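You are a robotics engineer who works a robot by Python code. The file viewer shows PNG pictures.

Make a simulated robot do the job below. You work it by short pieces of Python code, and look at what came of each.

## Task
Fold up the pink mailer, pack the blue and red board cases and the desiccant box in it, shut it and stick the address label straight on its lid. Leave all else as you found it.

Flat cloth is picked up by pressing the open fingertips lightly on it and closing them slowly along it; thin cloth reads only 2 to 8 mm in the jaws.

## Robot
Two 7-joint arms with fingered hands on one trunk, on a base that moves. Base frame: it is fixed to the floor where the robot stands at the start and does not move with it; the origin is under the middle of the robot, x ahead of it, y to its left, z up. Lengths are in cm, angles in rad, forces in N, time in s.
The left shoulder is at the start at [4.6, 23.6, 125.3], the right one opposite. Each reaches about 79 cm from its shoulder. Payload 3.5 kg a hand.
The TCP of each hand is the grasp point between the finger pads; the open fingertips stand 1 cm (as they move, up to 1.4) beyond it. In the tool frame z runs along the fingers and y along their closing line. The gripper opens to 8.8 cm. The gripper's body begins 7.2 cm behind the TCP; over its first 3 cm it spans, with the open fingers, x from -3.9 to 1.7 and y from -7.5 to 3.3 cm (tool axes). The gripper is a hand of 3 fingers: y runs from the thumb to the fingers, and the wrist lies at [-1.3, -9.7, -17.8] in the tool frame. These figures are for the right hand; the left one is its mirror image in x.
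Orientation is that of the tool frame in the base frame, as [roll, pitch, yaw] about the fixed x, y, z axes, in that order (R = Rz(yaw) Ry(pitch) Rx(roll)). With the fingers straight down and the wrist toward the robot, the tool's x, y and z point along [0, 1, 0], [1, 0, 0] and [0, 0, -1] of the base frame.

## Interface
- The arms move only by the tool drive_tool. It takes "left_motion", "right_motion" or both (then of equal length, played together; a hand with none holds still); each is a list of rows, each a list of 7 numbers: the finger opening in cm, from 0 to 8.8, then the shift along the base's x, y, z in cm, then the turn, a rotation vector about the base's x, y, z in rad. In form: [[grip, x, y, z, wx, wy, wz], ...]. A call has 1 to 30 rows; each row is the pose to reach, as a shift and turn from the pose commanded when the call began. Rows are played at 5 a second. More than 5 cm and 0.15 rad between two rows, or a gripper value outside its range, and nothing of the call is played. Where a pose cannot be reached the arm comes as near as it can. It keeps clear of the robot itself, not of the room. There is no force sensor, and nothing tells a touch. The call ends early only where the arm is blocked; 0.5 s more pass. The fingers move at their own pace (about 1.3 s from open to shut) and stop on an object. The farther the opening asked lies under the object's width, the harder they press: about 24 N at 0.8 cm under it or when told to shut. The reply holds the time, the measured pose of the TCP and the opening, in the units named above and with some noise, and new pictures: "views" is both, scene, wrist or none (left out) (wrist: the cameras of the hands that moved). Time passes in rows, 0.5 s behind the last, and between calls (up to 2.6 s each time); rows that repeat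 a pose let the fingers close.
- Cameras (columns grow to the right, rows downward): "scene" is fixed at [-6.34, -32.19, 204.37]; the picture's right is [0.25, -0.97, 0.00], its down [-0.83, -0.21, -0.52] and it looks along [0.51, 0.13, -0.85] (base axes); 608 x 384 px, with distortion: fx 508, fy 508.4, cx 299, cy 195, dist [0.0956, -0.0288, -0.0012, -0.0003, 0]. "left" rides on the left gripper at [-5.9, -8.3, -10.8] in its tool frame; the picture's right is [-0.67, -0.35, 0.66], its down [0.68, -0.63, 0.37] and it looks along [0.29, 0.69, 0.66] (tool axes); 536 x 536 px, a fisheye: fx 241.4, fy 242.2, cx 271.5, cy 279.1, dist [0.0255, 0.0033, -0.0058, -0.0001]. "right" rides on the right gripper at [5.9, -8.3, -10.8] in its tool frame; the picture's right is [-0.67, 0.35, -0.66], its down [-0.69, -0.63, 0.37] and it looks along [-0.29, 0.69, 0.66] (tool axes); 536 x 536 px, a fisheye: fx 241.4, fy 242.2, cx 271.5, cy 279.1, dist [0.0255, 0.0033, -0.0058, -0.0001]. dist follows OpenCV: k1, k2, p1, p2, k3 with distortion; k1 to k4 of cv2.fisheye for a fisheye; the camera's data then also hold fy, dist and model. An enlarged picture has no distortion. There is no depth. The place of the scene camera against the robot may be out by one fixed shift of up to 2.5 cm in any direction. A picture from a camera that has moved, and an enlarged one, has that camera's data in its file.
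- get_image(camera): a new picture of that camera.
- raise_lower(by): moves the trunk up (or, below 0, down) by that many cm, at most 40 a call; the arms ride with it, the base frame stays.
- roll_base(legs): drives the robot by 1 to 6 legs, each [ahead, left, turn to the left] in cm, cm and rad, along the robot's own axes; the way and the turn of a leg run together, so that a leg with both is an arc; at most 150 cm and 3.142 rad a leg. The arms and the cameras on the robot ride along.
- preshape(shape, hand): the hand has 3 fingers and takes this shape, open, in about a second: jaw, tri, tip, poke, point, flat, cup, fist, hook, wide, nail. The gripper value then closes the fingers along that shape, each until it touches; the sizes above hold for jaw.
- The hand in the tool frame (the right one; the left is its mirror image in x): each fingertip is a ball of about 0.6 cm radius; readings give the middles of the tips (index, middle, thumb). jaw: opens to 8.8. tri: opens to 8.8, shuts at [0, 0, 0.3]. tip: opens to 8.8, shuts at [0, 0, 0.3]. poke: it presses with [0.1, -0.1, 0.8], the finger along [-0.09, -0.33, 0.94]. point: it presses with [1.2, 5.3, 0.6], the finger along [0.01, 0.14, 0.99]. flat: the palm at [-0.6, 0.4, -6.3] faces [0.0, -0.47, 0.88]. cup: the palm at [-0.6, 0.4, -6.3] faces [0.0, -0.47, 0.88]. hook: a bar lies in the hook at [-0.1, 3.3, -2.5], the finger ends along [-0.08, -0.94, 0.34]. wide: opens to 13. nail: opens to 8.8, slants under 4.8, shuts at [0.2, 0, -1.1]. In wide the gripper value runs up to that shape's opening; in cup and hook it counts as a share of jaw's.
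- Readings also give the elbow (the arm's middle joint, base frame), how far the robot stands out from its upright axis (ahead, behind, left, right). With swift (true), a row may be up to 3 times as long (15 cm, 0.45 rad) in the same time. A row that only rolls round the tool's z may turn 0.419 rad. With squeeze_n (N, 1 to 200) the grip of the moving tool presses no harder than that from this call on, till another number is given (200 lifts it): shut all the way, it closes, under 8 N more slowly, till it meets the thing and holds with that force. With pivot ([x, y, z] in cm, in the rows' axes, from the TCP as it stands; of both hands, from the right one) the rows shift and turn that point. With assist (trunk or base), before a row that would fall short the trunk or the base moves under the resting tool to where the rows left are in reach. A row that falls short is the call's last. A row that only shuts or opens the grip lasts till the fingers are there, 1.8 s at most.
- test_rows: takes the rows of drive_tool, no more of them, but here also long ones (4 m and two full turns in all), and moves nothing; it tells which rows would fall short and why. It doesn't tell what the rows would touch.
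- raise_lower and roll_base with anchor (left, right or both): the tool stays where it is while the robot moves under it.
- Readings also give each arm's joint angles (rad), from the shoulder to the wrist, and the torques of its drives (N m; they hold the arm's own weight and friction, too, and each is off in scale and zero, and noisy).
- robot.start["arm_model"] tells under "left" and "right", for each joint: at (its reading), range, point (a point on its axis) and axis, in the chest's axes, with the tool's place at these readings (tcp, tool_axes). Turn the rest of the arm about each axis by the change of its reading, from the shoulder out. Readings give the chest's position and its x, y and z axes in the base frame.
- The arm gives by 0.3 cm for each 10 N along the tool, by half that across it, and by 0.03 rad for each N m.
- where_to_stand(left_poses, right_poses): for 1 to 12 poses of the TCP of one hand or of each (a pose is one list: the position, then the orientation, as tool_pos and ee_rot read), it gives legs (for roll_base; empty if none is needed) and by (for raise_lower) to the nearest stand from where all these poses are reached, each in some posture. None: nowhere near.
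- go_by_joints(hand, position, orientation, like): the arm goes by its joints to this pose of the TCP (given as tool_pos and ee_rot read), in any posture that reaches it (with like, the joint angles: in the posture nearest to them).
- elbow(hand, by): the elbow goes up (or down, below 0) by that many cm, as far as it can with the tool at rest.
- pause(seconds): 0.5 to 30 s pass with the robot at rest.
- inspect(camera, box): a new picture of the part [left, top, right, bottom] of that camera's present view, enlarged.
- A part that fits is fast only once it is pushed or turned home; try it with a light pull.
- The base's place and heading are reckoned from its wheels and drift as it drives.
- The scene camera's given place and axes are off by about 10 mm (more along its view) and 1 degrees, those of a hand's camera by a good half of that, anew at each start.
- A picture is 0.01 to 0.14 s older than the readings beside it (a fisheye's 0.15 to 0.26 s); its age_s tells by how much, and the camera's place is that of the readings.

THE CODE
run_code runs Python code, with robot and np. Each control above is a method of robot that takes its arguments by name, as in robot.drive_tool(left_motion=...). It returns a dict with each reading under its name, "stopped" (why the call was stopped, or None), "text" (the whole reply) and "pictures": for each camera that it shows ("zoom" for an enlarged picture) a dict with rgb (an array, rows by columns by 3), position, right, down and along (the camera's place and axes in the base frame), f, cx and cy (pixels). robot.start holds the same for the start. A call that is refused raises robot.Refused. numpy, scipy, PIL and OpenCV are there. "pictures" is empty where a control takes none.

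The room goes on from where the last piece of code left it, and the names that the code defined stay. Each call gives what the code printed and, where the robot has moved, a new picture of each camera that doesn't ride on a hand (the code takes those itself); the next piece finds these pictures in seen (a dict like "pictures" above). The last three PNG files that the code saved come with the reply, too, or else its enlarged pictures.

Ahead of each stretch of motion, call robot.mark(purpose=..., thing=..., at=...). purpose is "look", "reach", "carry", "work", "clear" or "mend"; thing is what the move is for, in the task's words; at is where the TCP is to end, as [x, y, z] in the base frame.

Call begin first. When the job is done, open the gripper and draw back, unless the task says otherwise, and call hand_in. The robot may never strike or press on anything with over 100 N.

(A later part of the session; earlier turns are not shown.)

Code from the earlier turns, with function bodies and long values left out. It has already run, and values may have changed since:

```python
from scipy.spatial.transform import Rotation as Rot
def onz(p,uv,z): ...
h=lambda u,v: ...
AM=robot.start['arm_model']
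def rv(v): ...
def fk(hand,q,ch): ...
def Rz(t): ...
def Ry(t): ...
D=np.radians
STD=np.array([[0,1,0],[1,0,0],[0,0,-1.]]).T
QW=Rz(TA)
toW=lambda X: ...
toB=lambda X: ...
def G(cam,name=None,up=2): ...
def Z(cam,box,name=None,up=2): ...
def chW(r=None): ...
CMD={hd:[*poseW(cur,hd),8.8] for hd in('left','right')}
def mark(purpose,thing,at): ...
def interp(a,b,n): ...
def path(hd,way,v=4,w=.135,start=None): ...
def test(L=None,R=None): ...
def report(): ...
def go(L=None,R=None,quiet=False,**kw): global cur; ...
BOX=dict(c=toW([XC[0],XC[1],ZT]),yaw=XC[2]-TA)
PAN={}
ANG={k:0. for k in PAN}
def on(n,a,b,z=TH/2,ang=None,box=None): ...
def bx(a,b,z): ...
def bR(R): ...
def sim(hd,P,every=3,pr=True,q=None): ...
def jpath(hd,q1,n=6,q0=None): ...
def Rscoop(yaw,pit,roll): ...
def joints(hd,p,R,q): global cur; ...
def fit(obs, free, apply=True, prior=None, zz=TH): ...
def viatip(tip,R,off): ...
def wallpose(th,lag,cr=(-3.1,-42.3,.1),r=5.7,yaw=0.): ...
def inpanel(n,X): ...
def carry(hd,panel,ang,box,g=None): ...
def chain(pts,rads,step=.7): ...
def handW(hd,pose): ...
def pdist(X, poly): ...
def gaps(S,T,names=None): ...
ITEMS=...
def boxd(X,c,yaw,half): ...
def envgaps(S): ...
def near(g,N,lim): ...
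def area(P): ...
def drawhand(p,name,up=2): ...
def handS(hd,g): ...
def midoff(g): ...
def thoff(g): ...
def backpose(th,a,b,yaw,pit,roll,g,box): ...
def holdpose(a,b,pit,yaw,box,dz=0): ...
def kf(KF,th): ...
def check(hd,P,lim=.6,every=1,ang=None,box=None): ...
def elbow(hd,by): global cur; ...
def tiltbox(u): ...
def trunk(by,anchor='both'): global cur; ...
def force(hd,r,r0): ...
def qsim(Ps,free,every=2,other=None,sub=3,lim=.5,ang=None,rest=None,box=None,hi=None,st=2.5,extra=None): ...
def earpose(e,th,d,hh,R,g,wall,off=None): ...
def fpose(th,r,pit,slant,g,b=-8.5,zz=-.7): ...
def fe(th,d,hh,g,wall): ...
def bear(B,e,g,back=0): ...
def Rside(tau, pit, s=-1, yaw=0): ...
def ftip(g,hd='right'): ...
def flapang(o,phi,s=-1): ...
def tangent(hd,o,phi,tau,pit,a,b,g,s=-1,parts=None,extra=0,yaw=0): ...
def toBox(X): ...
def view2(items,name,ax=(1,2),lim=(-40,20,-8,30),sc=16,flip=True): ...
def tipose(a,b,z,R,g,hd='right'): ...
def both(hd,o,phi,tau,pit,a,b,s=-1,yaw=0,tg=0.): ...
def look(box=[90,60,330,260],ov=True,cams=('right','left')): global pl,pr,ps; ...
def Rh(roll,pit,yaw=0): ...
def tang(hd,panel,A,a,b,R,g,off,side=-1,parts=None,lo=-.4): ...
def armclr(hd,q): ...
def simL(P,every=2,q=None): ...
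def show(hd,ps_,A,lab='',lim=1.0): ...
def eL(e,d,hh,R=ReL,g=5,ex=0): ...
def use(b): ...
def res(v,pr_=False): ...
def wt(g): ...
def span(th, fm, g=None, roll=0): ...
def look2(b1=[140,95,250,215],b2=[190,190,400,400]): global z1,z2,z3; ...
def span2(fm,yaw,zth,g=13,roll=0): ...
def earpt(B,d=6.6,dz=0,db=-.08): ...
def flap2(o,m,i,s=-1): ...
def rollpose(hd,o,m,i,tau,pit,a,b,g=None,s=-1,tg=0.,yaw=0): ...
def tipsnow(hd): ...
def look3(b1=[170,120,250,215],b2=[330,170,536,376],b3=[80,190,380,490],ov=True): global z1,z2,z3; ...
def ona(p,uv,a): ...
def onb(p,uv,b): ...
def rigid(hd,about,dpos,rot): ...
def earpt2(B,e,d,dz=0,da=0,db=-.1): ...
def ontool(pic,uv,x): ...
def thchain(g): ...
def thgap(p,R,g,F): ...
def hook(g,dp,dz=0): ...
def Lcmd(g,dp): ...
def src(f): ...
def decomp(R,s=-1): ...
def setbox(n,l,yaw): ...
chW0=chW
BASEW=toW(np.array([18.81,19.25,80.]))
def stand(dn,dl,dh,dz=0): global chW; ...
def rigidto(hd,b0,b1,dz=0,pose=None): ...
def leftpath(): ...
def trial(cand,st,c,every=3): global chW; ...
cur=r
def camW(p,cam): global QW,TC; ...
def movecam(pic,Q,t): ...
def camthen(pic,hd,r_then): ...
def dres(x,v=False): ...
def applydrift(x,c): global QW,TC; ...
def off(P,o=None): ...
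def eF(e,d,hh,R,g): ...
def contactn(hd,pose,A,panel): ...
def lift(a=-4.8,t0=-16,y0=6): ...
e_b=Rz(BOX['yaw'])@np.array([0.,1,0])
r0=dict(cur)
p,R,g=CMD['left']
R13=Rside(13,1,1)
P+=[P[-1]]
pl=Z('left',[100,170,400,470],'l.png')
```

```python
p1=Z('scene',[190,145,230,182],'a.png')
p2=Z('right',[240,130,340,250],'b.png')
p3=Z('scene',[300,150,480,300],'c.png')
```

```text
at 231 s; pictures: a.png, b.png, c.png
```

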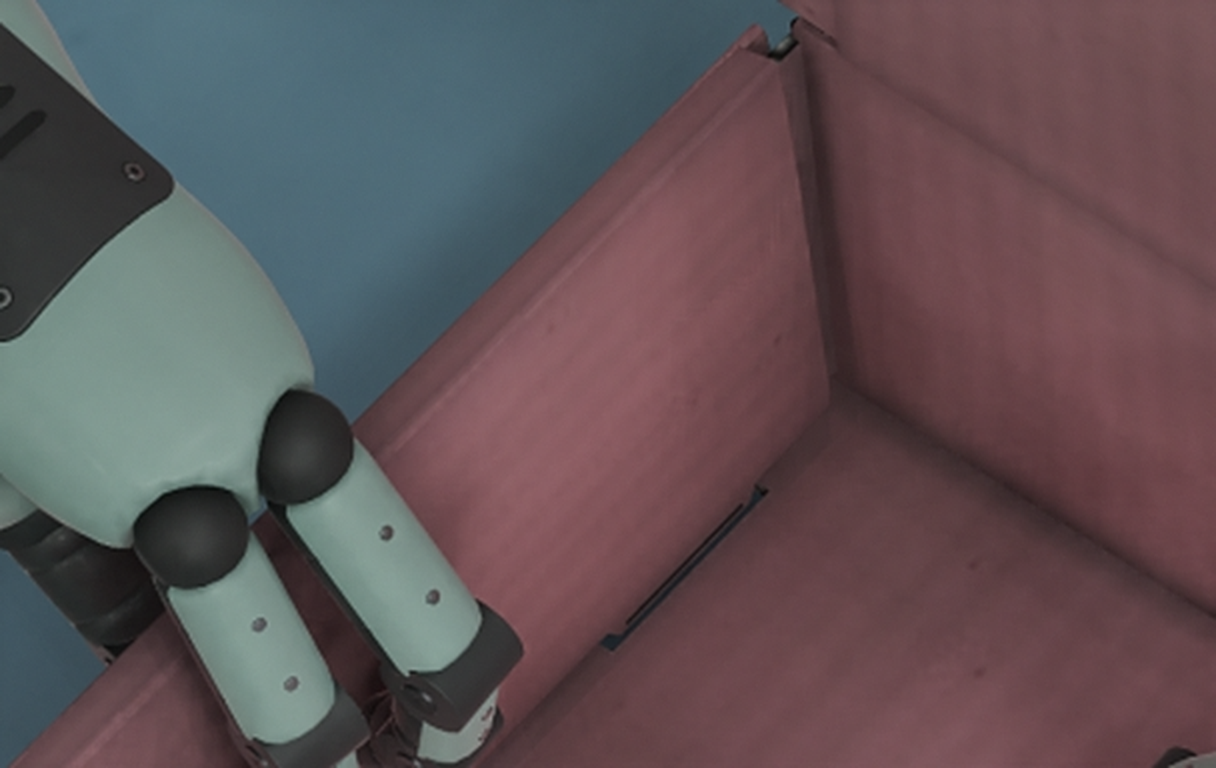

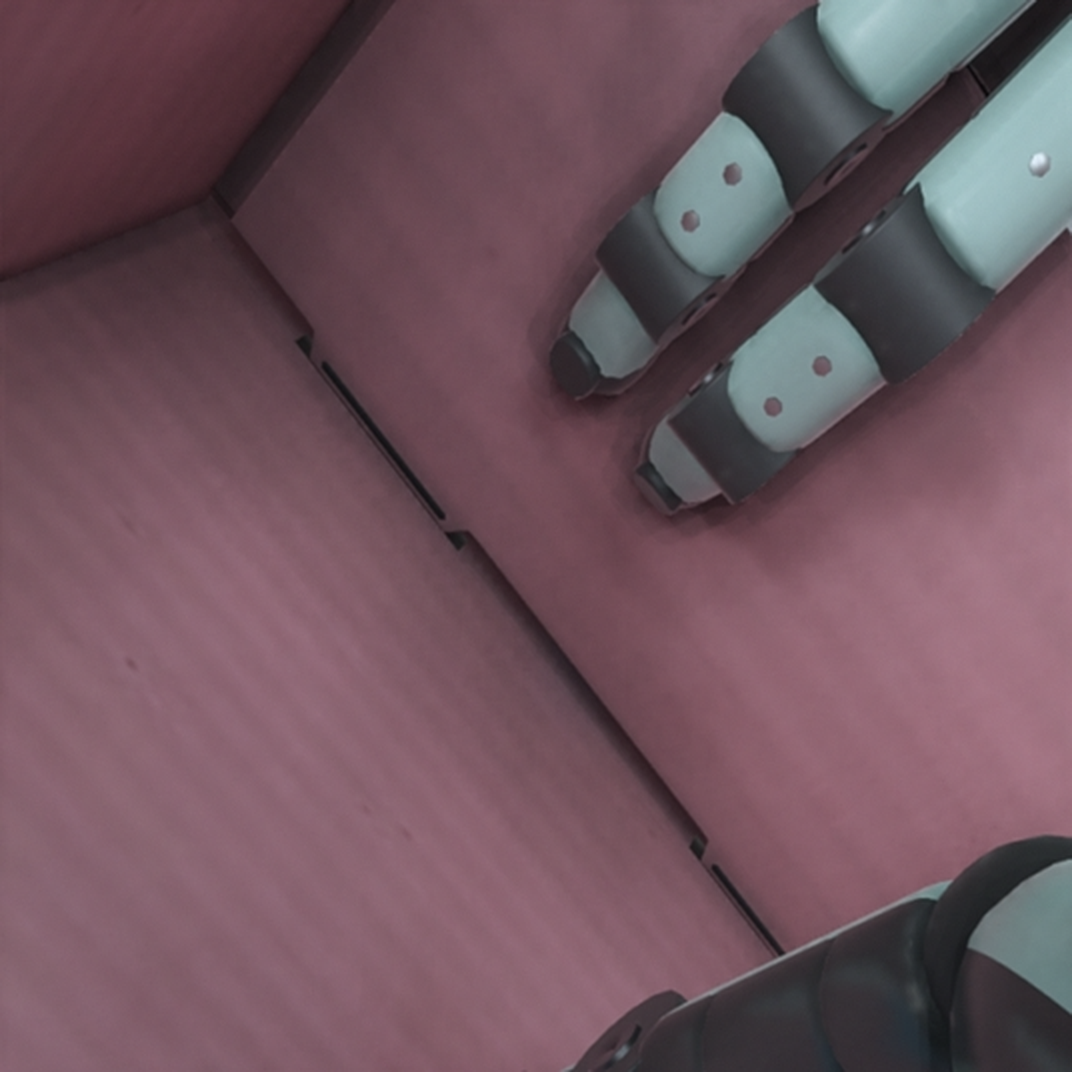

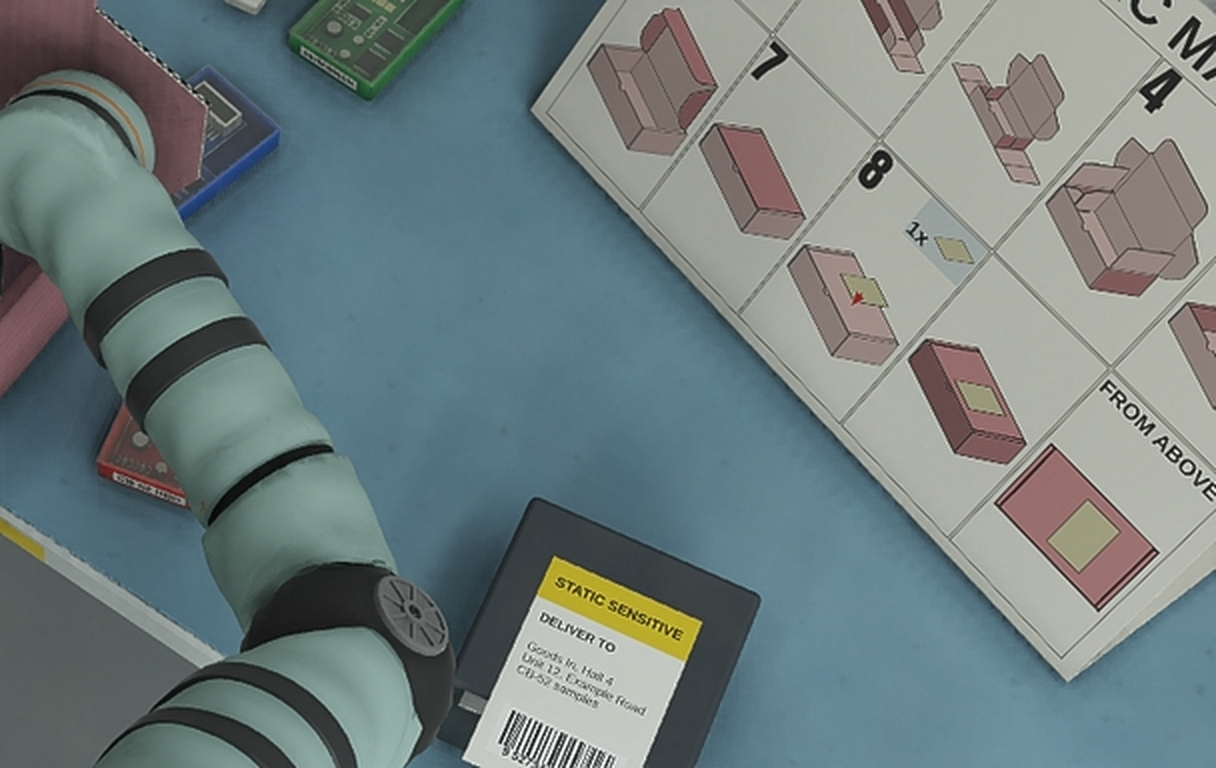

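```python
print(cur['text'])
print(ITEMS,BASEW)
p=G('scene','s.png')
```

```text
time_s: 220.7
left_tool_pos: [62.44, 14.42, 83.45]
left_ee_rot: [2.911, -0.017, -0.368]
left_opening: 1.31
left_shape: jaw
left_fingertips: [[-0.36, 0.98, 0.2], [0.97, 1.17, 0.25], [-0.01, -0.63, 0.06]]
left_joint angles: [0.874, 0.789, -0.806, 1.22, 2.436, -1.56, -1.084]
left_joint torques: [15.68, 5.62, 5.42, 3.53, 1.06, 0.57, 0.12]
left_elbow: [43.17, 40.1, 103.66]
right_tool_pos: [61.04, -2.45, 81.09]
right_ee_rot: [3.115, 0.004, 2.796]
right_opening: 7.69
right_shape: jaw
right_fingertips: [[0.6, 4.87, 0.25], [-0.87, 4.89, 0.3], [0.05, -4.61, 0.03]]
right_joint angles: [0.888, 0.429, -0.84, 1.395, 1.503, -1.201, -0.211]
right_joint torques: [5.71, 4.21, -0.24, -0.07, -0.7, -1.33, -0.29]
right_elbow: [36.73, -30.85, 99.27]
left joints allow a turn about the tool's z of: [3.142, -1.047]
trunk travel left (down, up): [-25.5, 20.0]
robot x, y, heading: [11.97, 3.07, -0.113]
stands out: [59.3, 25.4, 47.9, 38.2]
chest position: [12.24, 3.05, 117.8]
chest axes: [[0.9874, -0.1152, -0.1089], [0.1158, 0.9933, -0.001], [0.1083, -0.0116, 0.9941]]
{'blue': (22.4, -69.4, -0.17, 9.4, 5.8, 2.2), 'red': (9.2, -78.9, 0.22, 9.4, 5.8, 2.2), 'green': (37, -73.2, -0.05, 9.4, 5.8, 2.2), 'desi': (36.8, -64.3, 0.1, 9, 5.3, 1.5), 'disp': (9, -104, 0.18, 15, 13, 9)} [-39.68 -56.87   0.  ]
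at 233 s; pictures: s.png
```

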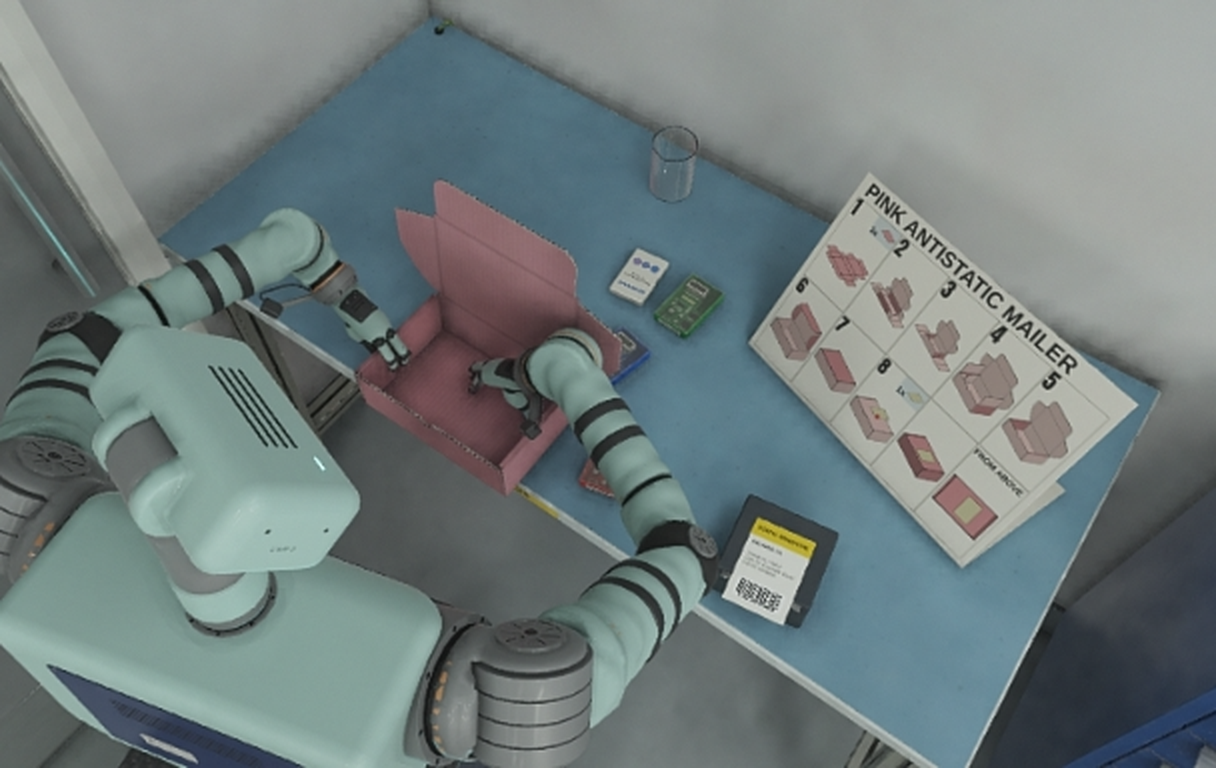

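```python
def p6(p,R): return [float(v) for v in toB(p)]+[float(v) for v in Rot.from_matrix(QW@R).as_euler('xyz')]
def Rit(yaw,pit): return Rz(yaw)@Ry(D(-pit))@Rz(D(90))@STD
print(Rit(0,20).round(2))
for pit in (5,15,25,35,45):
    r=robot.where_to_stand(right_poses=[p6(np.array([36.,-64.4,1.]),Rit(.1,pit))])
    print(pit,r['text'])
print(AM['right']['range'],AM['left']['range'])
# base outline from the left camera
for uv in [(838,520),(845,560),(900,595),(1000,620)]:
    print(uv,onz(pl,h(*uv),-80+22).round(1),onz(pl,h(*uv),-80+15).round(1))
for uv in [(858,590),(920,635),(1020,678)]:
    print(uv,onz(pl,h(*uv),-80).round(1))
print(toW(np.array([11.97,3.07,0])))
```

```text
[[-0.94  0.    0.34]
 [ 0.    1.    0.  ]
 [-0.34  0.   -0.94]]
5 legs: [[15.0, 0.0, 0.0]]
by: -20.0
15 legs: [[15.0, 0.0, 0.0]]
by: -20.0
25 legs: [[7.5, 0.0, 0.0]]
by: -20.0
35 legs: [[7.5, 0.0, 0.0]]
by: -20.0
45 legs: [[7.5, 0.0, 0.0]]
by: -20.0
[[-1.15192, 2.96706], [-0.40143, 2.56563], [-2.56563, 2.56563], [0.03491, 2.51327], [-2.86234, 2.86234], [-2.86234, 2.86234], [-3.00197, 3.00197]] [[-1.15192, 2.96706], [-0.40143, 2.56563], [-2.56563, 2.56563], [0.03491, 2.51327], [-2.86234, 2.86234], [-2.86234, 2.86234], [-3.00197, 3.00197]]
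(838, 520) [-19.5 -89.  -58. ] [-21.1 -94.3 -65. ]
(845, 560) [-15. -82. -58.] [-16.1 -86.7 -65. ]
(900, 595) [-16.9 -70.3 -58. ] [-18.2 -73.8 -65. ]
(1000, 620) [-24.3 -55.9 -58. ] [-26.3 -58.  -65. ]
(858, 590) [-15.8 -89.1 -80. ]
(920, 635) [-18.2 -72.1 -80. ]
(1020, 678) [-25.9 -52.2 -80. ]
[-40.16 -74.59 -80.  ]
at 237 s; pictures: scene
```

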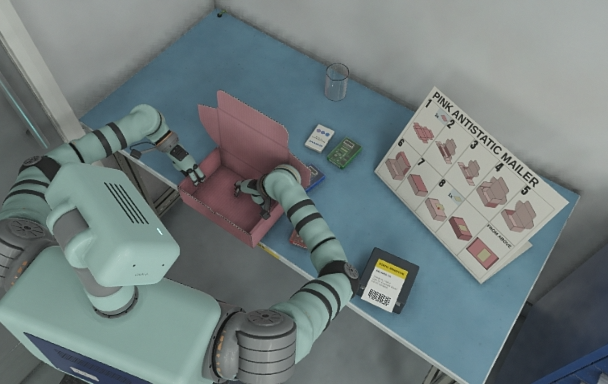

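```python
BASEW=toW(np.array([11.97,3.07,80.]));BASEW[2]=0
ANG.update(mL=88,iL=92,B=86,lid=0,eBL=90,eFL=90,F=90)
BOX0=dict(BOX)
def Rcup(s,dl,ph,ro=0):
    d,p=D(dl),D(ph)
    z=np.array([np.sin(p)*np.cos(d),-s*np.cos(p)*np.cos(d),-np.sin(d)]);y=np.array([np.cos(p),s*np.sin(p),0.])
    R=np.c_[np.cross(y,z),y,z]
    return bR(R@Rz(D(ro)))
def wristp(hd,p,R): return p+R@np.array([-1.3 if hd=='right' else 1.3,-9.7,-17.8])
def shoulder(hd): return fk(hd,cur[hd+'_joint angles'],chW())[2][1]
print(shoulder('left'),shoulder('right'))
for hd in('left','right'):
    p,R,J,A=fk(hd,cur[hd+'_joint angles'],chW());print(J.round(1),wristp(hd,p,R),np.linalg.norm(J[5]-J[1]))
print(toBox(on('wL',23,17,0)),toBox(on('wL',23,17,0,{'wL':90})),toBox(on('wR',23,-17,0,{'wR':90})),toBox(on('tuck',38.7,0,0,{'tuck':90})),toBox(on('lid',31.5,0,0,{'lid':45})))
print({k:PAN[k]['poly'].round(1).tolist() for k in('lid','tuck','wL','B')},{k:PAN[k]['h0'] for k in('lid','tuck','wL','B','F')})
S,N=handS('right',8.8);print(len(S),set(N))
for n in set(N): print(n,S[N==n].round(1).tolist() if (N==n).sum()<14 else (S[N==n].min(0).round(1),S[N==n].max(0).round(1)))
```

```text
[-40.94 -49.95  37.96] [-28.67 -96.01  38.09]
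[[-40.8 -56.7  37.5]
 [-40.9 -50.   38. ]
 [-36.9 -43.1  33.7]
 [-24.9 -28.6  23.8]
 [-15.6 -27.9  21.3]
 [  3.3 -31.9  18.8]
 [  3.4 -36.1  15.3]] [  3.28 -31.89  18.84] 51.43644325128144
[[-31.9 -90.1  37.5]
 [-28.7 -96.   38.1]
 [-21.8 -97.1  32.3]
 [ -4.9 -96.8  19.4]
 [  0.8 -89.3  17.9]
 [  8.8 -71.6  18.8]
 [  8.8 -68.2  14.5]] [  8.88 -71.62  18.85] 48.71874525810082
[ 9.3  17.   14.89] [ 3.72 11.6  15.28] [  3.72 -11.6   15.28] [ 2.62  0.   23.98] [-1.45  0.   19.65]
{'lid': [[15.9, -11.5], [31.5, -11.5], [31.5, 11.5], [15.9, 11.5]], 'tuck': [[31.5, -11.0], [36.7, -11.0], [38.1, -10.4], [38.7, -9.0], [38.7, 9.0], [38.1, 10.4], [36.7, 11.0], [31.5, 11.0]], 'wL': [[16.1, 11.5], [16.4, 12.9], [17.0, 14.0], [17.9, 15.0], [20.0, 16.7], [22.8, 18.3], [28.6, 18.3], [30.9, 11.5]], 'B': [[8.2, -12.3], [15.9, -12.3], [15.9, 12.3], [8.2, 12.3]]} {'lid': array([15.9,  0. ,  0.1]), 'tuck': array([31.5,  0. ,  0.1]), 'wL': array([ 0. , 11.5,  0.1]), 'B': array([8.17, 0.  , 0.1 ]), 'F': array([-8.17,  0.  ,  0.1 ])}
66 {np.str_('flange'), np.str_('cam'), np.str_('thumb'), np.str_('wrist'), np.str_('index'), np.str_('middle'), np.str_('palm'), np.str_('thenar')}
flange [[1.3, -6.2, -13.2, 1.5], [0.8, -5.0, -14.1, 1.5], [-0.5, -4.2, -14.6, 1.5], [-2.1, -4.2, -14.6, 1.5], [-3.4, -5.0, -14.1, 1.5], [-3.9, -6.2, -13.2, 1.5], [-3.4, -7.4, -12.2, 1.5], [-2.1, -8.2, -11.7, 1.5], [-0.5, -8.2, -11.7, 1.5], [0.8, -7.4, -12.2, 1.5]]
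cam [[6.1, -8.8, -11.3, 1.7], [4.2, -8.2, -12.8, 0.9]]
thumb [[0.1, -3.3, -4.4, 1.2], [0.1, -3.5, -3.9, 1.1], [0.1, -3.7, -3.4, 1.0], [0.0, -4.0, -2.8, 0.9], [0.0, -4.2, -2.3, 0.9], [0.0, -4.4, -1.8, 0.8], [0.0, -4.6, -1.1, 0.7], [0.0, -4.8, -0.5, 0.7], [0.0, -5.0, 0.2, 0.6]]
wrist [[-1.3, -8.6, -16.3, 4.4], [-1.3, -10.0, -18.2, 4.8]]
index [[1.1, 2.9, -6.5, 0.9], [1.1, 3.1, -5.9, 0.9], [1.0, 3.3, -5.4, 0.8], [1.0, 3.5, -4.8, 0.8], [0.9, 3.7, -4.2, 0.8], [0.9, 3.9, -3.7, 0.8], [0.8, 4.1, -3.1, 0.8], [0.8, 4.3, -2.5, 0.7], [0.7, 4.5, -1.9, 0.7], [0.6, 4.8, -1.3, 0.7], [0.6, 4.8, -0.8, 0.7], [0.6, 4.8, -0.2, 0.6], [0.5, 4.9, 0.3, 0.6]]
middle [[-1.3, 2.9, -6.7, 0.9], [-1.3, 3.1, -6.1, 0.9], [-1.2, 3.3, -5.5, 0.8], [-1.2, 3.6, -4.9, 0.8], [-1.2, 3.8, -4.3, 0.8], [-1.1, 4.0, -3.7, 0.8], [-1.1, 4.2, -3.1, 0.8], [-1.1, 4.4, -2.5, 0.7], [-1.0, 4.6, -1.9, 0.7], [-1.0, 4.8, -1.3, 0.7], [-1.0, 4.9, -0.8, 0.7], [-0.9, 5.0, -0.2, 0.6], [-0.9, 5.0, 0.3, 0.6]]
palm (array([ -1.9,  -4.3, -11. ,   1.2]), array([ 0.6,  2.2, -7.4,  1.7]))
thenar [[0.2, -2.3, -6.2, 1.8]]
at 237 s; pictures: none, as the robot has not moved
```

```python
def wingpath(s,dl=(35,35),ph=(0,12),ab=22.8,r=4.8,gmax=7.5,angs=(0,12,25,40,55,70,85,100,115,130)):
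    hd='left' if s>0 else 'right';pn='wL' if s>0 else 'wR';out=[]
    for w in angs:
        g=float(np.interp(w,[45,100],[.5,gmax]));u=w/130
        R=Rcup(s,dl[0]+(dl[1]-dl[0])*u,ph[0]+(ph[1]-ph[0])*u)
        out.append(tang(hd,pn,{pn:w},ab,s*(11.5+r),R,g,thoff(g),-1,['thumb']))
    R=out[-1][1]
    pin=(on('lid',ab+.3,s*8.2,.35)-R@np.array([0,0,.3]),R,.5)
    return out,pin,angs
def Rtuck(s,el,dl=0,ph=0):
    # y elevation el (deg, 0 = +a, -90 = down) rolled about the crease direction
    return bR(Ry(D(-el)))@bR(np.eye(3)).T@Rcup(s,dl,ph)
for (dn,dl_,dh,dz,c) in [(0,0,0,0,(5.2,-58.1)),(10,7,0,0,(15.2,-47.5)),(10,7,0,-6,(15.2,-47.5)),(11,7,0,-6,(14,-48))]:
    stand(dn,dl_,dh,dz);setbox(*c,0)
    sl,sr=shoulder('left'),shoulder('right')
    print('stand',dn,dl_,dz,c,sl.round(),sr.round())
    for d in (25,35,45):
        P,pin,_=wingpath(1,(d,35));Q,pin2,_=wingpath(-1,(d,35))
        print('  wing d',d,'L',[round(np.linalg.norm(wristp('left',*x[:2])-sl)) for x in P+[pin]],'R',[round(np.linalg.norm(wristp('right',*x[:2])-sr)) for x in Q+[pin2]])
    print('  desi',[round(np.linalg.norm(wristp('right',np.array([36,-64.4,1.]),Rit(.1,p))-sr),1) for p in (0,10,20,30,40)],'blue',[round(np.linalg.norm(wristp('right',np.array([22.4,-69.4,1.2]),Rit(-.17,p))-sr),1) for p in (0,10,20)])
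chW=chW0;BOX.update(BOX0)
```

```text
stand 0 0 0 (5.2, -58.1) [-41. -50.  38.] [-29. -96.  38.]
  wing d 25 L [58, 56, 54, 52, 50, 49, 49, 48, 48, 47, 46] R [41, 39, 37, 36, 35, 35, 35, 36, 36, 37, 37]
  wing d 35 L [57, 55, 53, 51, 49, 49, 48, 48, 48, 47, 46] R [40, 39, 37, 35, 34, 34, 35, 36, 36, 37, 37]
  wing d 45 L [55, 54, 52, 50, 49, 48, 48, 48, 47, 47, 46] R [40, 38, 36, 35, 34, 34, 35, 36, 36, 37, 37]
  desi [np.float64(73.1), np.float64(70.2), np.float64(67.5), np.float64(65.1), np.float64(63.3)] blue [np.float64(56.7), np.float64(54.2), np.float64(52.0)]
stand 10 7 0 (15.2, -47.5) [-31. -43.  38.] [-19. -89.  38.]
  wing d 25 L [60, 58, 56, 54, 52, 51, 50, 50, 49, 49, 48] R [42, 40, 38, 36, 36, 36, 36, 37, 37, 38, 39]
  wing d 35 L [58, 57, 55, 53, 51, 50, 50, 50, 49, 49, 48] R [41, 39, 38, 36, 35, 35, 36, 37, 37, 38, 39]
  wing d 45 L [57, 56, 54, 52, 50, 50, 49, 49, 49, 49, 48] R [41, 39, 37, 36, 35, 35, 36, 37, 37, 38, 39]
  desi [np.float64(62.0), np.float64(59.1), np.float64(56.4), np.float64(54.2), np.float64(52.5)] blue [np.float64(46.0), np.float64(43.5), np.float64(41.3)]
stand 10 7 -6 (15.2, -47.5) [-31. -43.  32.] [-19. -89.  32.]
  wing d 25 L [58, 56, 55, 52, 50, 50, 49, 49, 48, 47, 46] R [40, 38, 36, 34, 33, 34, 34, 35, 36, 37, 37]
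  wing d 35 L [57, 56, 54, 52, 50, 49, 49, 48, 48, 47, 46] R [39, 38, 36, 34, 33, 34, 34, 35, 36, 37, 37]
  wing d 45 L [56, 55, 53, 51, 49, 49, 48, 48, 48, 47, 46] R [39, 38, 36, 34, 33, 34, 34, 35, 36, 37, 37]
  desi [np.float64(60.4), np.float64(57.4), np.float64(54.6), np.float64(52.2), np.float64(50.2)] blue [np.float64(43.9), np.float64(41.2), np.float64(38.8)]
stand 11 7 -6 (14, -48) [-30. -43.  32.] [-18. -89.  32.]
  wing d 25 L [56, 54, 53, 50, 48, 47, 47, 46, 46, 45, 44] R [37, 36, 34, 32, 31, 31, 32, 33, 34, 34, 35]
  wing d 35 L [55, 53, 52, 49, 48, 47, 46, 46, 45, 45, 44] R [37, 35, 34, 32, 31, 31, 32, 33, 34, 34, 35]
  wing d 45 L [54, 52, 51, 49, 47, 46, 46, 46, 45, 45, 44] R [37, 35, 34, 32, 31, 32, 32, 33, 34, 34, 35]
  desi [np.float64(59.4), np.float64(56.5), np.float64(53.7), np.float64(51.3), np.float64(49.3)] blue [np.float64(43.0), np.float64(40.3), np.float64(37.9)]
at 237 s; pictures: none, as the robot has not moved
```

```python
r0=cur
p,R,g=CMD['left'];pb=toBox(p);print(pb,decomp(R,1))
R1=Rside(6,1,1)
tgt=bx(pb[0],pb[1]+.05,.85)
P=path('left',[(bx(pb[0],pb[1]+.05,1.8),R1,0.,.5),(tgt,R1,0.,.35)],w=.05)
print(len(P));simL(P,3);check('left',P,0.0,3)
if test(L=P):
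    mark('work','pink mailer',tgt)
    go(L=P,squeeze_n=6)
    print('F',force('left',cur,r0),force('right',cur,r0))
    p2=Z('right',[240,130,340,250],'b.png');p1=Z('scene',[170,130,250,200],'a.png')
```

```text
[-2.85 12.7   3.55] [13.  1.  0.]
7
  2 [ 0.88  0.79 -0.85  1.26  2.33 -1.51 -1.05] err 0.0 elb [-25. -29.  24.] wr [  3. -33.  19.] handle 17.2 post 22.4 maxl -28.7
  5 [ 0.88  0.78 -0.86  1.25  2.28 -1.49 -1.05] err 0.0 elb [-25. -29.  24.] wr [  3. -34.  18.] handle 17.5 post 22.7 maxl -29.0
  6 [ 0.88  0.77 -0.86  1.24  2.28 -1.49 -1.06] err 0.0 elb [-25. -29.  23.] wr [  3. -34.  18.] handle 17.6 post 22.8 maxl -29.1
   left 0 eFL/middle -0.5 oL/middle -0.2 iL/index -0.7 
   left 3 eFL/middle -0.5 oL/middle -0.2 iL/index -0.7 table/thumb 0.9
   left 6 base/index -0.2 eFL/middle -0.5 oL/palm -0.4 mL/palm -0.6 iL/index -0.7 table/thumb -0.1
test 7 ['every row is in reach']
  msg ["left joints allow a turn about the tool's z of: [3.142, -3.491]"]
t 240.9
  left W [  2.62 -45.55   1.64] err [ 0.35 -0.16  0.79] [-0.4 -0.2 -0.2] open 1.13 elb [-25. -29.  24.] 
     q [0.887, 0.775, -0.85, 1.243, 2.297, -1.506, -1.052] tq [7.31, 4.27, -0.22, -0.19, -1.29, -0.76, -0.13]
  right W [  7.48 -61.68   1.11] err [0.01 0.08 0.49] [ 0.5 -0.2 -0.2] open 7.79 elb [ -5. -97.  19.] 
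     q [0.894, 0.424, -0.841, 1.386, 1.501, -1.203, -0.206] tq [4.46, 6.7, -0.54, 0.07, -0.6, -1.8, -0.31]
F [-2.54 -0.04 21.57] [ 3.45  8.19 -3.46]
at 243 s; pictures: scene, b.png, a.png
```

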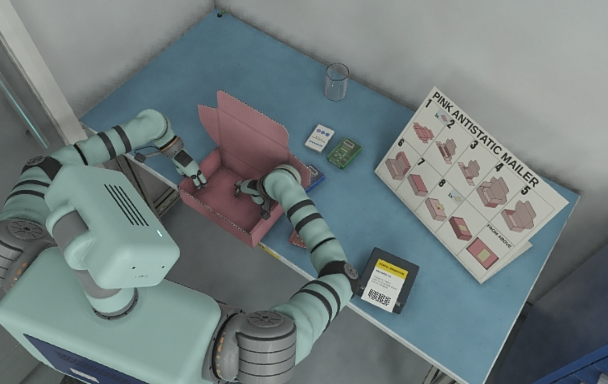

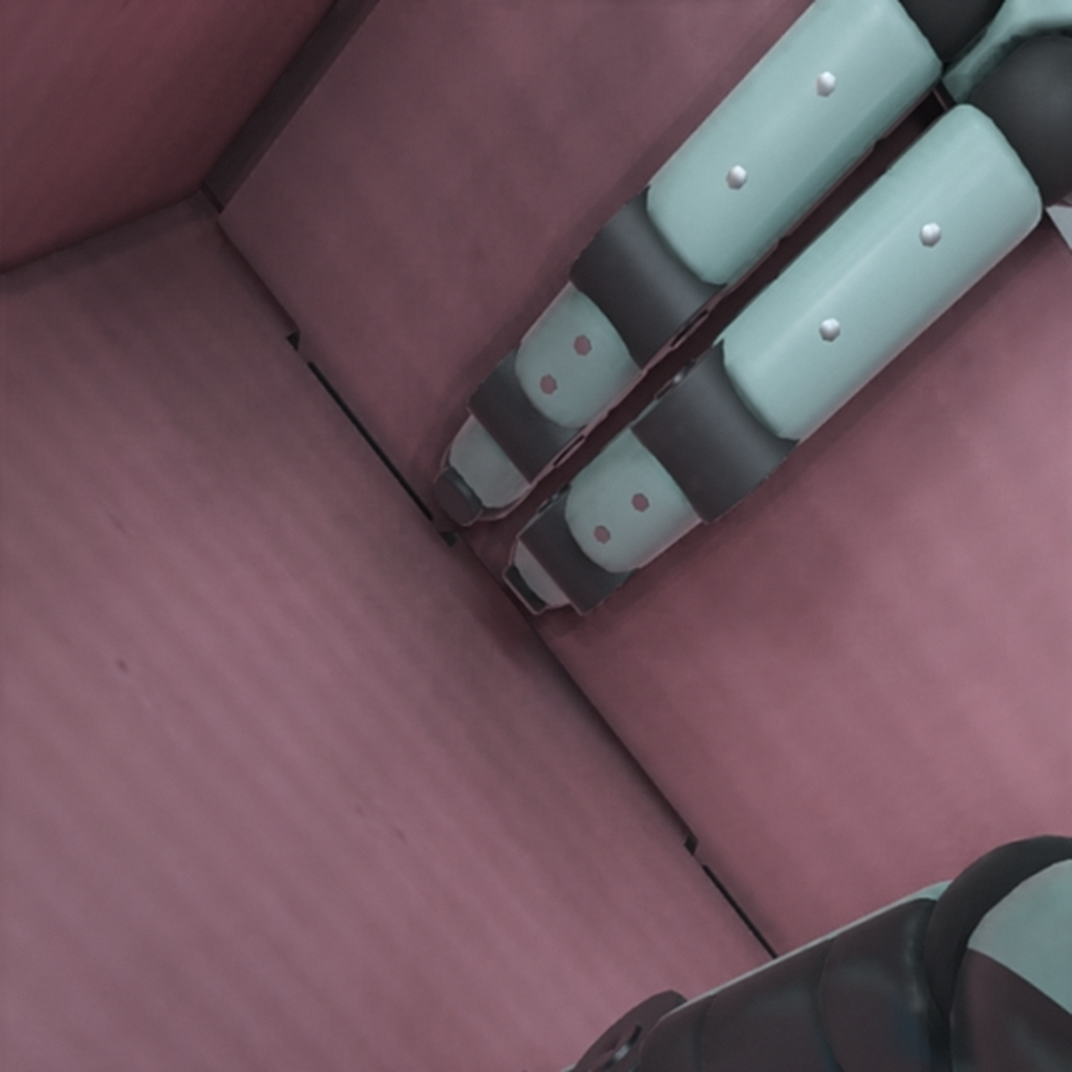

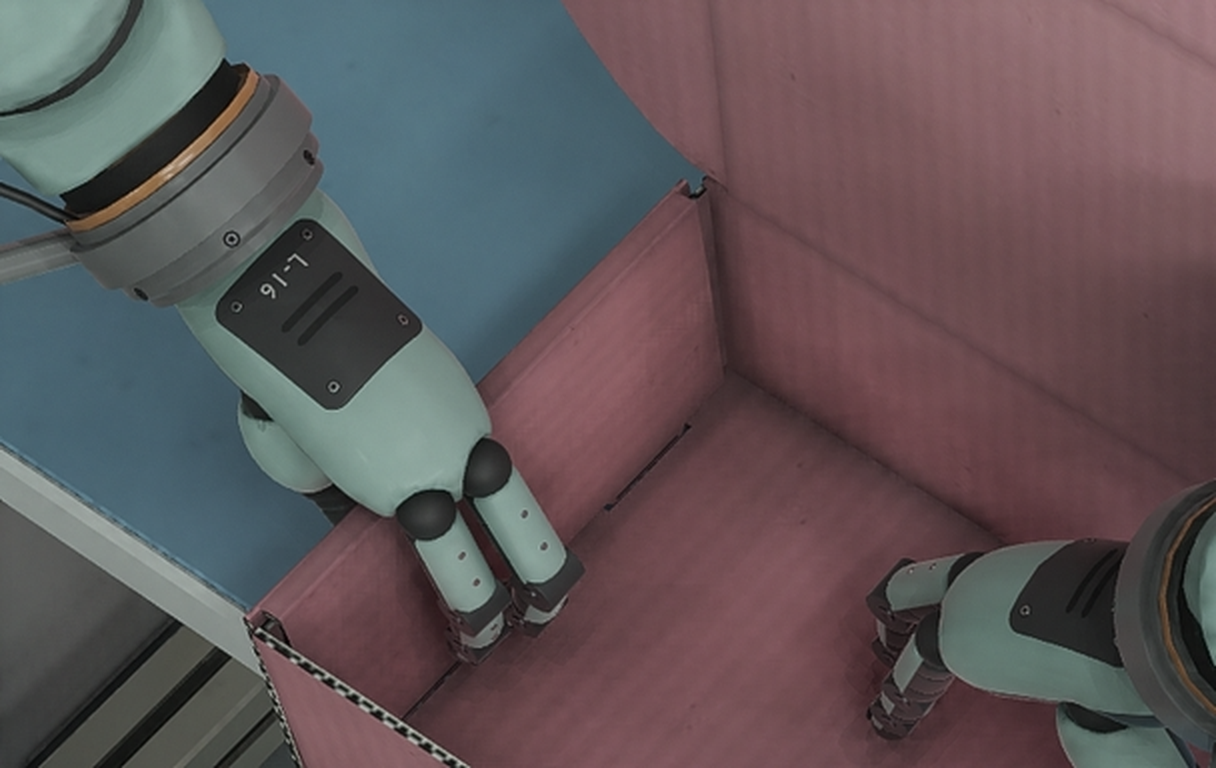

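```python
look(box=[130,85,310,225],ov=True)
```

```text
at 246 s; pictures: r.png, s.png, l.png
```

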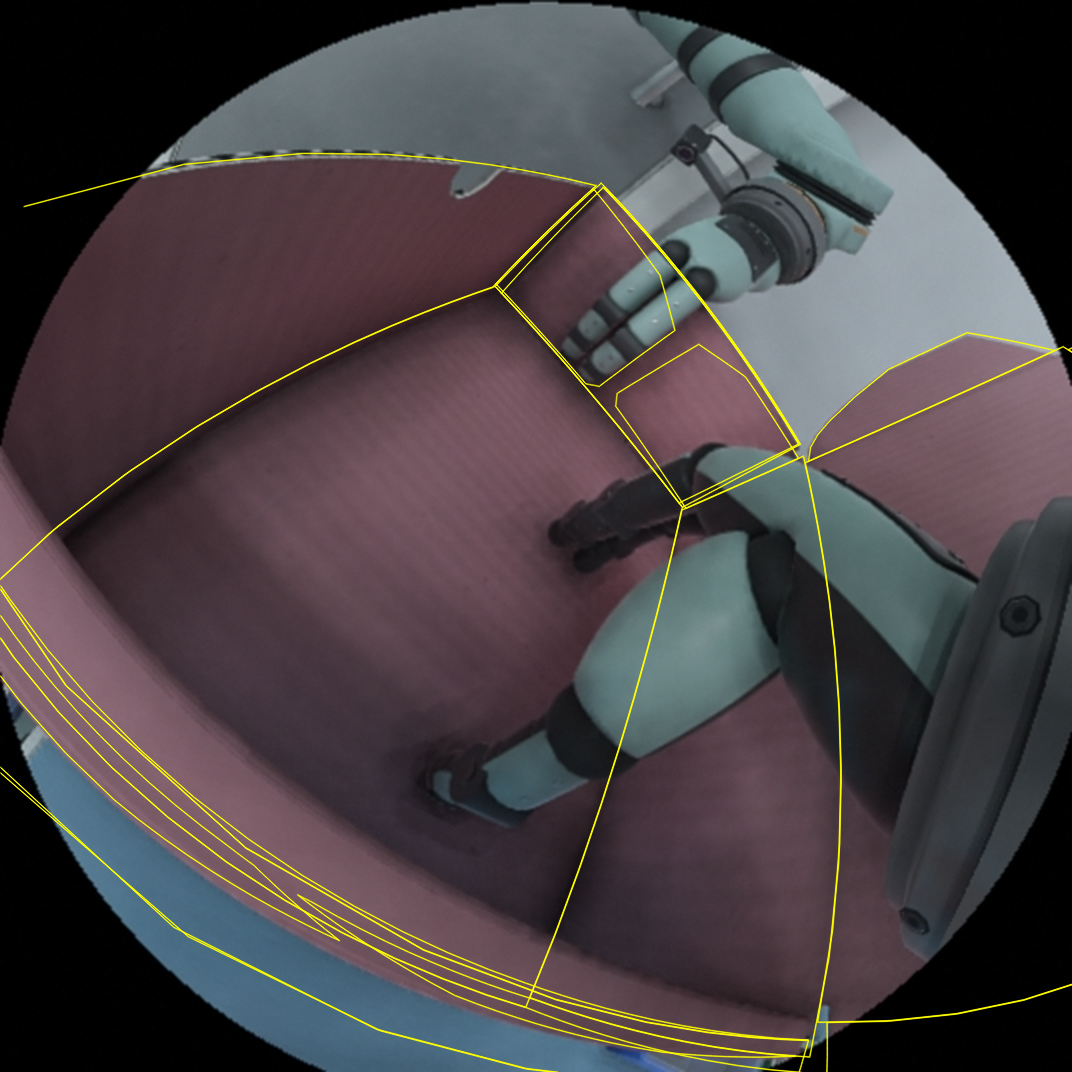

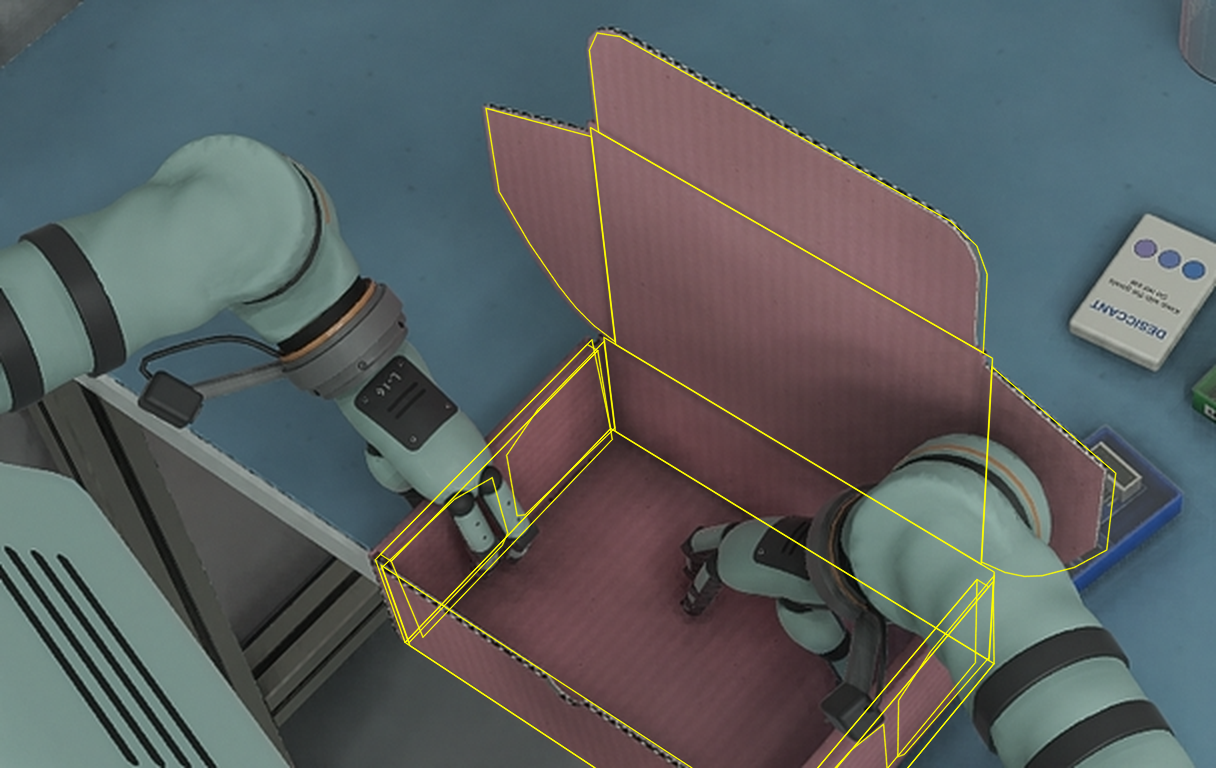

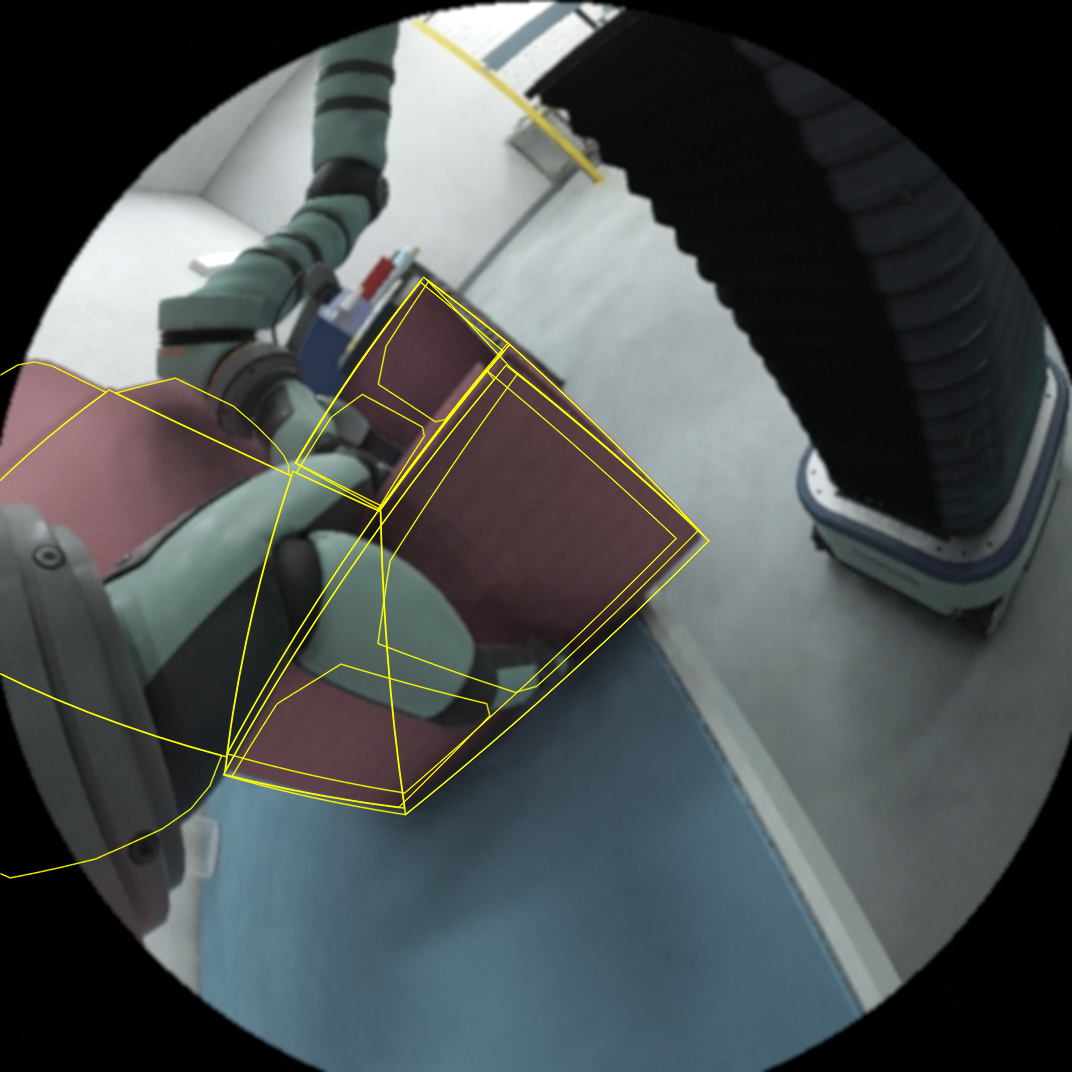

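```python
WP,WPIN,WA=wingpath(1,(48,32),(5,14),ab=23.0,r=5.0)
for x,w in zip(WP,WA): 
    print(w,toBox(x[0]).round(1),round(x[2],1),end=' ');check('left',[x],.5,1,{'wL':w});print()
print(toBox(WPIN[0]).round(1));check('left',[WPIN],.5,1,{'wL':176})
p,R,g=CMD['left'];pb=toBox(p)
s0=WP[0]
def slerp(Ra,Rb,t): return rv(Rot.from_matrix(Rb@Ra.T).as_rotvec()*t)@Ra
way=[(bx(pb[0],pb[1],2.2),R,3.5,.7),(bx(pb[0],pb[1]+.3,9.8),R,4.,2.6),
     (bx(4,19.5,14),slerp(R,s0[1],.55),1.5,3),(s0[0]+bx(.3,3.6,1.)-bx(0,0,0),s0[1],.5,2.5),(s0[0]+bx(1.0,2.0,.5)-bx(0,0,0),s0[1],.5,2),(s0[0]+bx(.8,0,0)-bx(0,0,0),s0[1],.5,1.5)]
PA=path('left',way,w=.145);print(len(PA))
qs=simL(PA,2);check('left',PA,.5,1)
PS=path('left',WP,v=1.5,start=PA[-1])+[WPIN];print(len(PS));simL(PS,2,qs[-1])
test(L=off(PA))
```

```text
0 [13.4 16.7 14.8] 0.5    left 0 wL/thumb 0.0 

12 [11.7 17.2 14.9] 0.5    left 0 wL/thumb 0.0 

25 [10.  17.2 15. ] 0.5    left 0 wL/thumb 0.0 

40 [ 8.2 16.6 15.2] 0.5    left 0 wL/thumb 0.0 

55 [ 7.1 15.5 15.3] 1.8    left 0 wL/thumb 0.0 

70 [ 7.2 14.5 15.3] 3.7    left 0 wL/thumb 0.0 

85 [ 7.6 13.5 15.4] 5.6    left 0 wL/thumb 0.0 

100 [ 8.4 12.4 15.4] 7.5    left 0 wL/thumb 0.0 

115 [ 8.6 11.2 15.3] 7.5    left 0 wL/thumb 0.0 

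130 [ 9.1 10.1 15.3] 7.5    left 0 wL/thumb 0.0 

[ 8.9  8.4 15.4]
   left 0 lid/middle -0.2 wL/middle -0.0 
21
  1 [ 0.89  0.79 -0.85  1.26  2.3  -1.51 -1.03] err 0.0 elb [-25. -29.  24.] wr [  3. -34.  19.] handle 17.5 post 22.7 maxl -28.9
  3 [ 0.94  0.87 -0.85  1.36  2.36 -1.55 -0.92] err 0.0 elb [-25. -27.  27.] wr [  3. -34.  24.] handle 16.3 post 21.8 maxl -27.4
  5 [ 0.98  0.91 -0.83  1.35  2.43 -1.54 -0.81] err 0.0 elb [-25. -27.  28.] wr [  3. -32.  27.] handle 15.3 post 20.6 maxl -26.7
  7 [ 0.99  0.92 -0.82  1.25  2.48 -1.48 -0.69] err 0.0 elb [-25. -27.  29.] wr [  4. -29.  27.] handle 14.4 post 19.0 maxl -26.5
  9 [ 1.01  0.93 -0.82  1.17  2.51 -1.4  -0.55] err 0.0 elb [-25. -26.  29.] wr [  4. -26.  27.] handle 13.5 post 17.5 maxl -26.2
  11 [ 1.02  0.95 -0.82  1.12  2.52 -1.3  -0.39] err 0.0 elb [-25. -26.  30.] wr [  4. -24.  27.] handle 12.6 post 15.9 maxl -24.2
  13 [ 1.07  0.92 -0.87  1.04  2.48 -1.17 -0.21] err 0.0 elb [-23. -27.  30.] wr [  5. -24.  27.] handle 13.2 post 16.3 maxl -24.3
  15 [ 1.13  0.89 -0.93  0.98  2.42 -1.03 -0.01] err 0.0 elb [-22. -28.  31.] wr [  6. -25.  28.] handle 14.1 post 17.0 maxl -24.8
  17 [ 1.2   0.85 -1.02  0.91  2.35 -0.91  0.24] err 0.0 elb [-21. -29.  32.] wr [  8. -26.  28.] handle 15.3 post 18.2 maxl -25.8
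  19 [ 1.21  0.83 -1.05  0.94  2.3  -0.84  0.28] err 0.0 elb [-20. -29.  32.] wr [  8. -28.  27.] handle 16.4 post 20.1 maxl -28.4
  20 [ 1.21  0.83 -1.07  0.98  2.27 -0.8   0.3 ] err 0.0 elb [-20. -29.  32.] wr [  8. -29.  27.] handle 16.5 post 20.6 maxl -29.2
   left 0 eFL/index 0.3 oL/palm 0.2 mL/palm -0.0 iL/index -0.1 table/thumb 0.5
   left 13 wL/index 0.1 
   left 14 wL/index 0.2 
15
  1 [ 1.17  0.9  -1.08  1.1   2.26 -0.75  0.34] err 0.0 elb [-22. -28.  32.] wr [  7. -29.  27.] handle 15.2 post 19.6 maxl -27.7
  3 [ 1.13  0.97 -1.08  1.21  2.25 -0.7   0.37] err 0.0 elb [-23. -26.  32.] wr [  5. -29.  27.] handle 14.1 post 18.8 maxl -26.2
  5 [ 1.1   1.03 -1.08  1.32  2.22 -0.63  0.4 ] err 0.0 elb [-25. -25.  32.] wr [  3. -29.  27.] handle 13.4 post 18.4 maxl -25.0
  7 [ 1.07  1.08 -1.1   1.43  2.19 -0.55  0.45] err 0.0 elb [-27. -24.  32.] wr [  1. -30.  26.] handle 13.3 post 18.6 maxl -24.2
  9 [ 1.07  1.09 -1.13  1.49  2.14 -0.46  0.51] err 0.0 elb [-27. -24.  32.] wr [  0. -31.  26.] handle 13.7 post 19.4 maxl -24.0
  11 [ 1.08  1.05 -1.16  1.49  2.1  -0.37  0.56] err 0.0 elb [-26. -25.  32.] wr [  1. -33.  25.] handle 14.4 post 20.3 maxl -24.7
  13 [ 1.12  1.02 -1.23  1.51  2.03 -0.24  0.64] err 0.0 elb [-25. -25.  32.] wr [  1. -35.  24.] handle 15.0 post 21.3 maxl -25.3
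  14 [ 1.21  1.02 -1.37  1.55  1.95 -0.13  0.74] err 0.0 elb [-24. -26.  33.] wr [  1. -37.  24.] handle 15.1 post 21.6 maxl -25.6
test 21 ['every row is in reach']
at 248 s; pictures: scene
```

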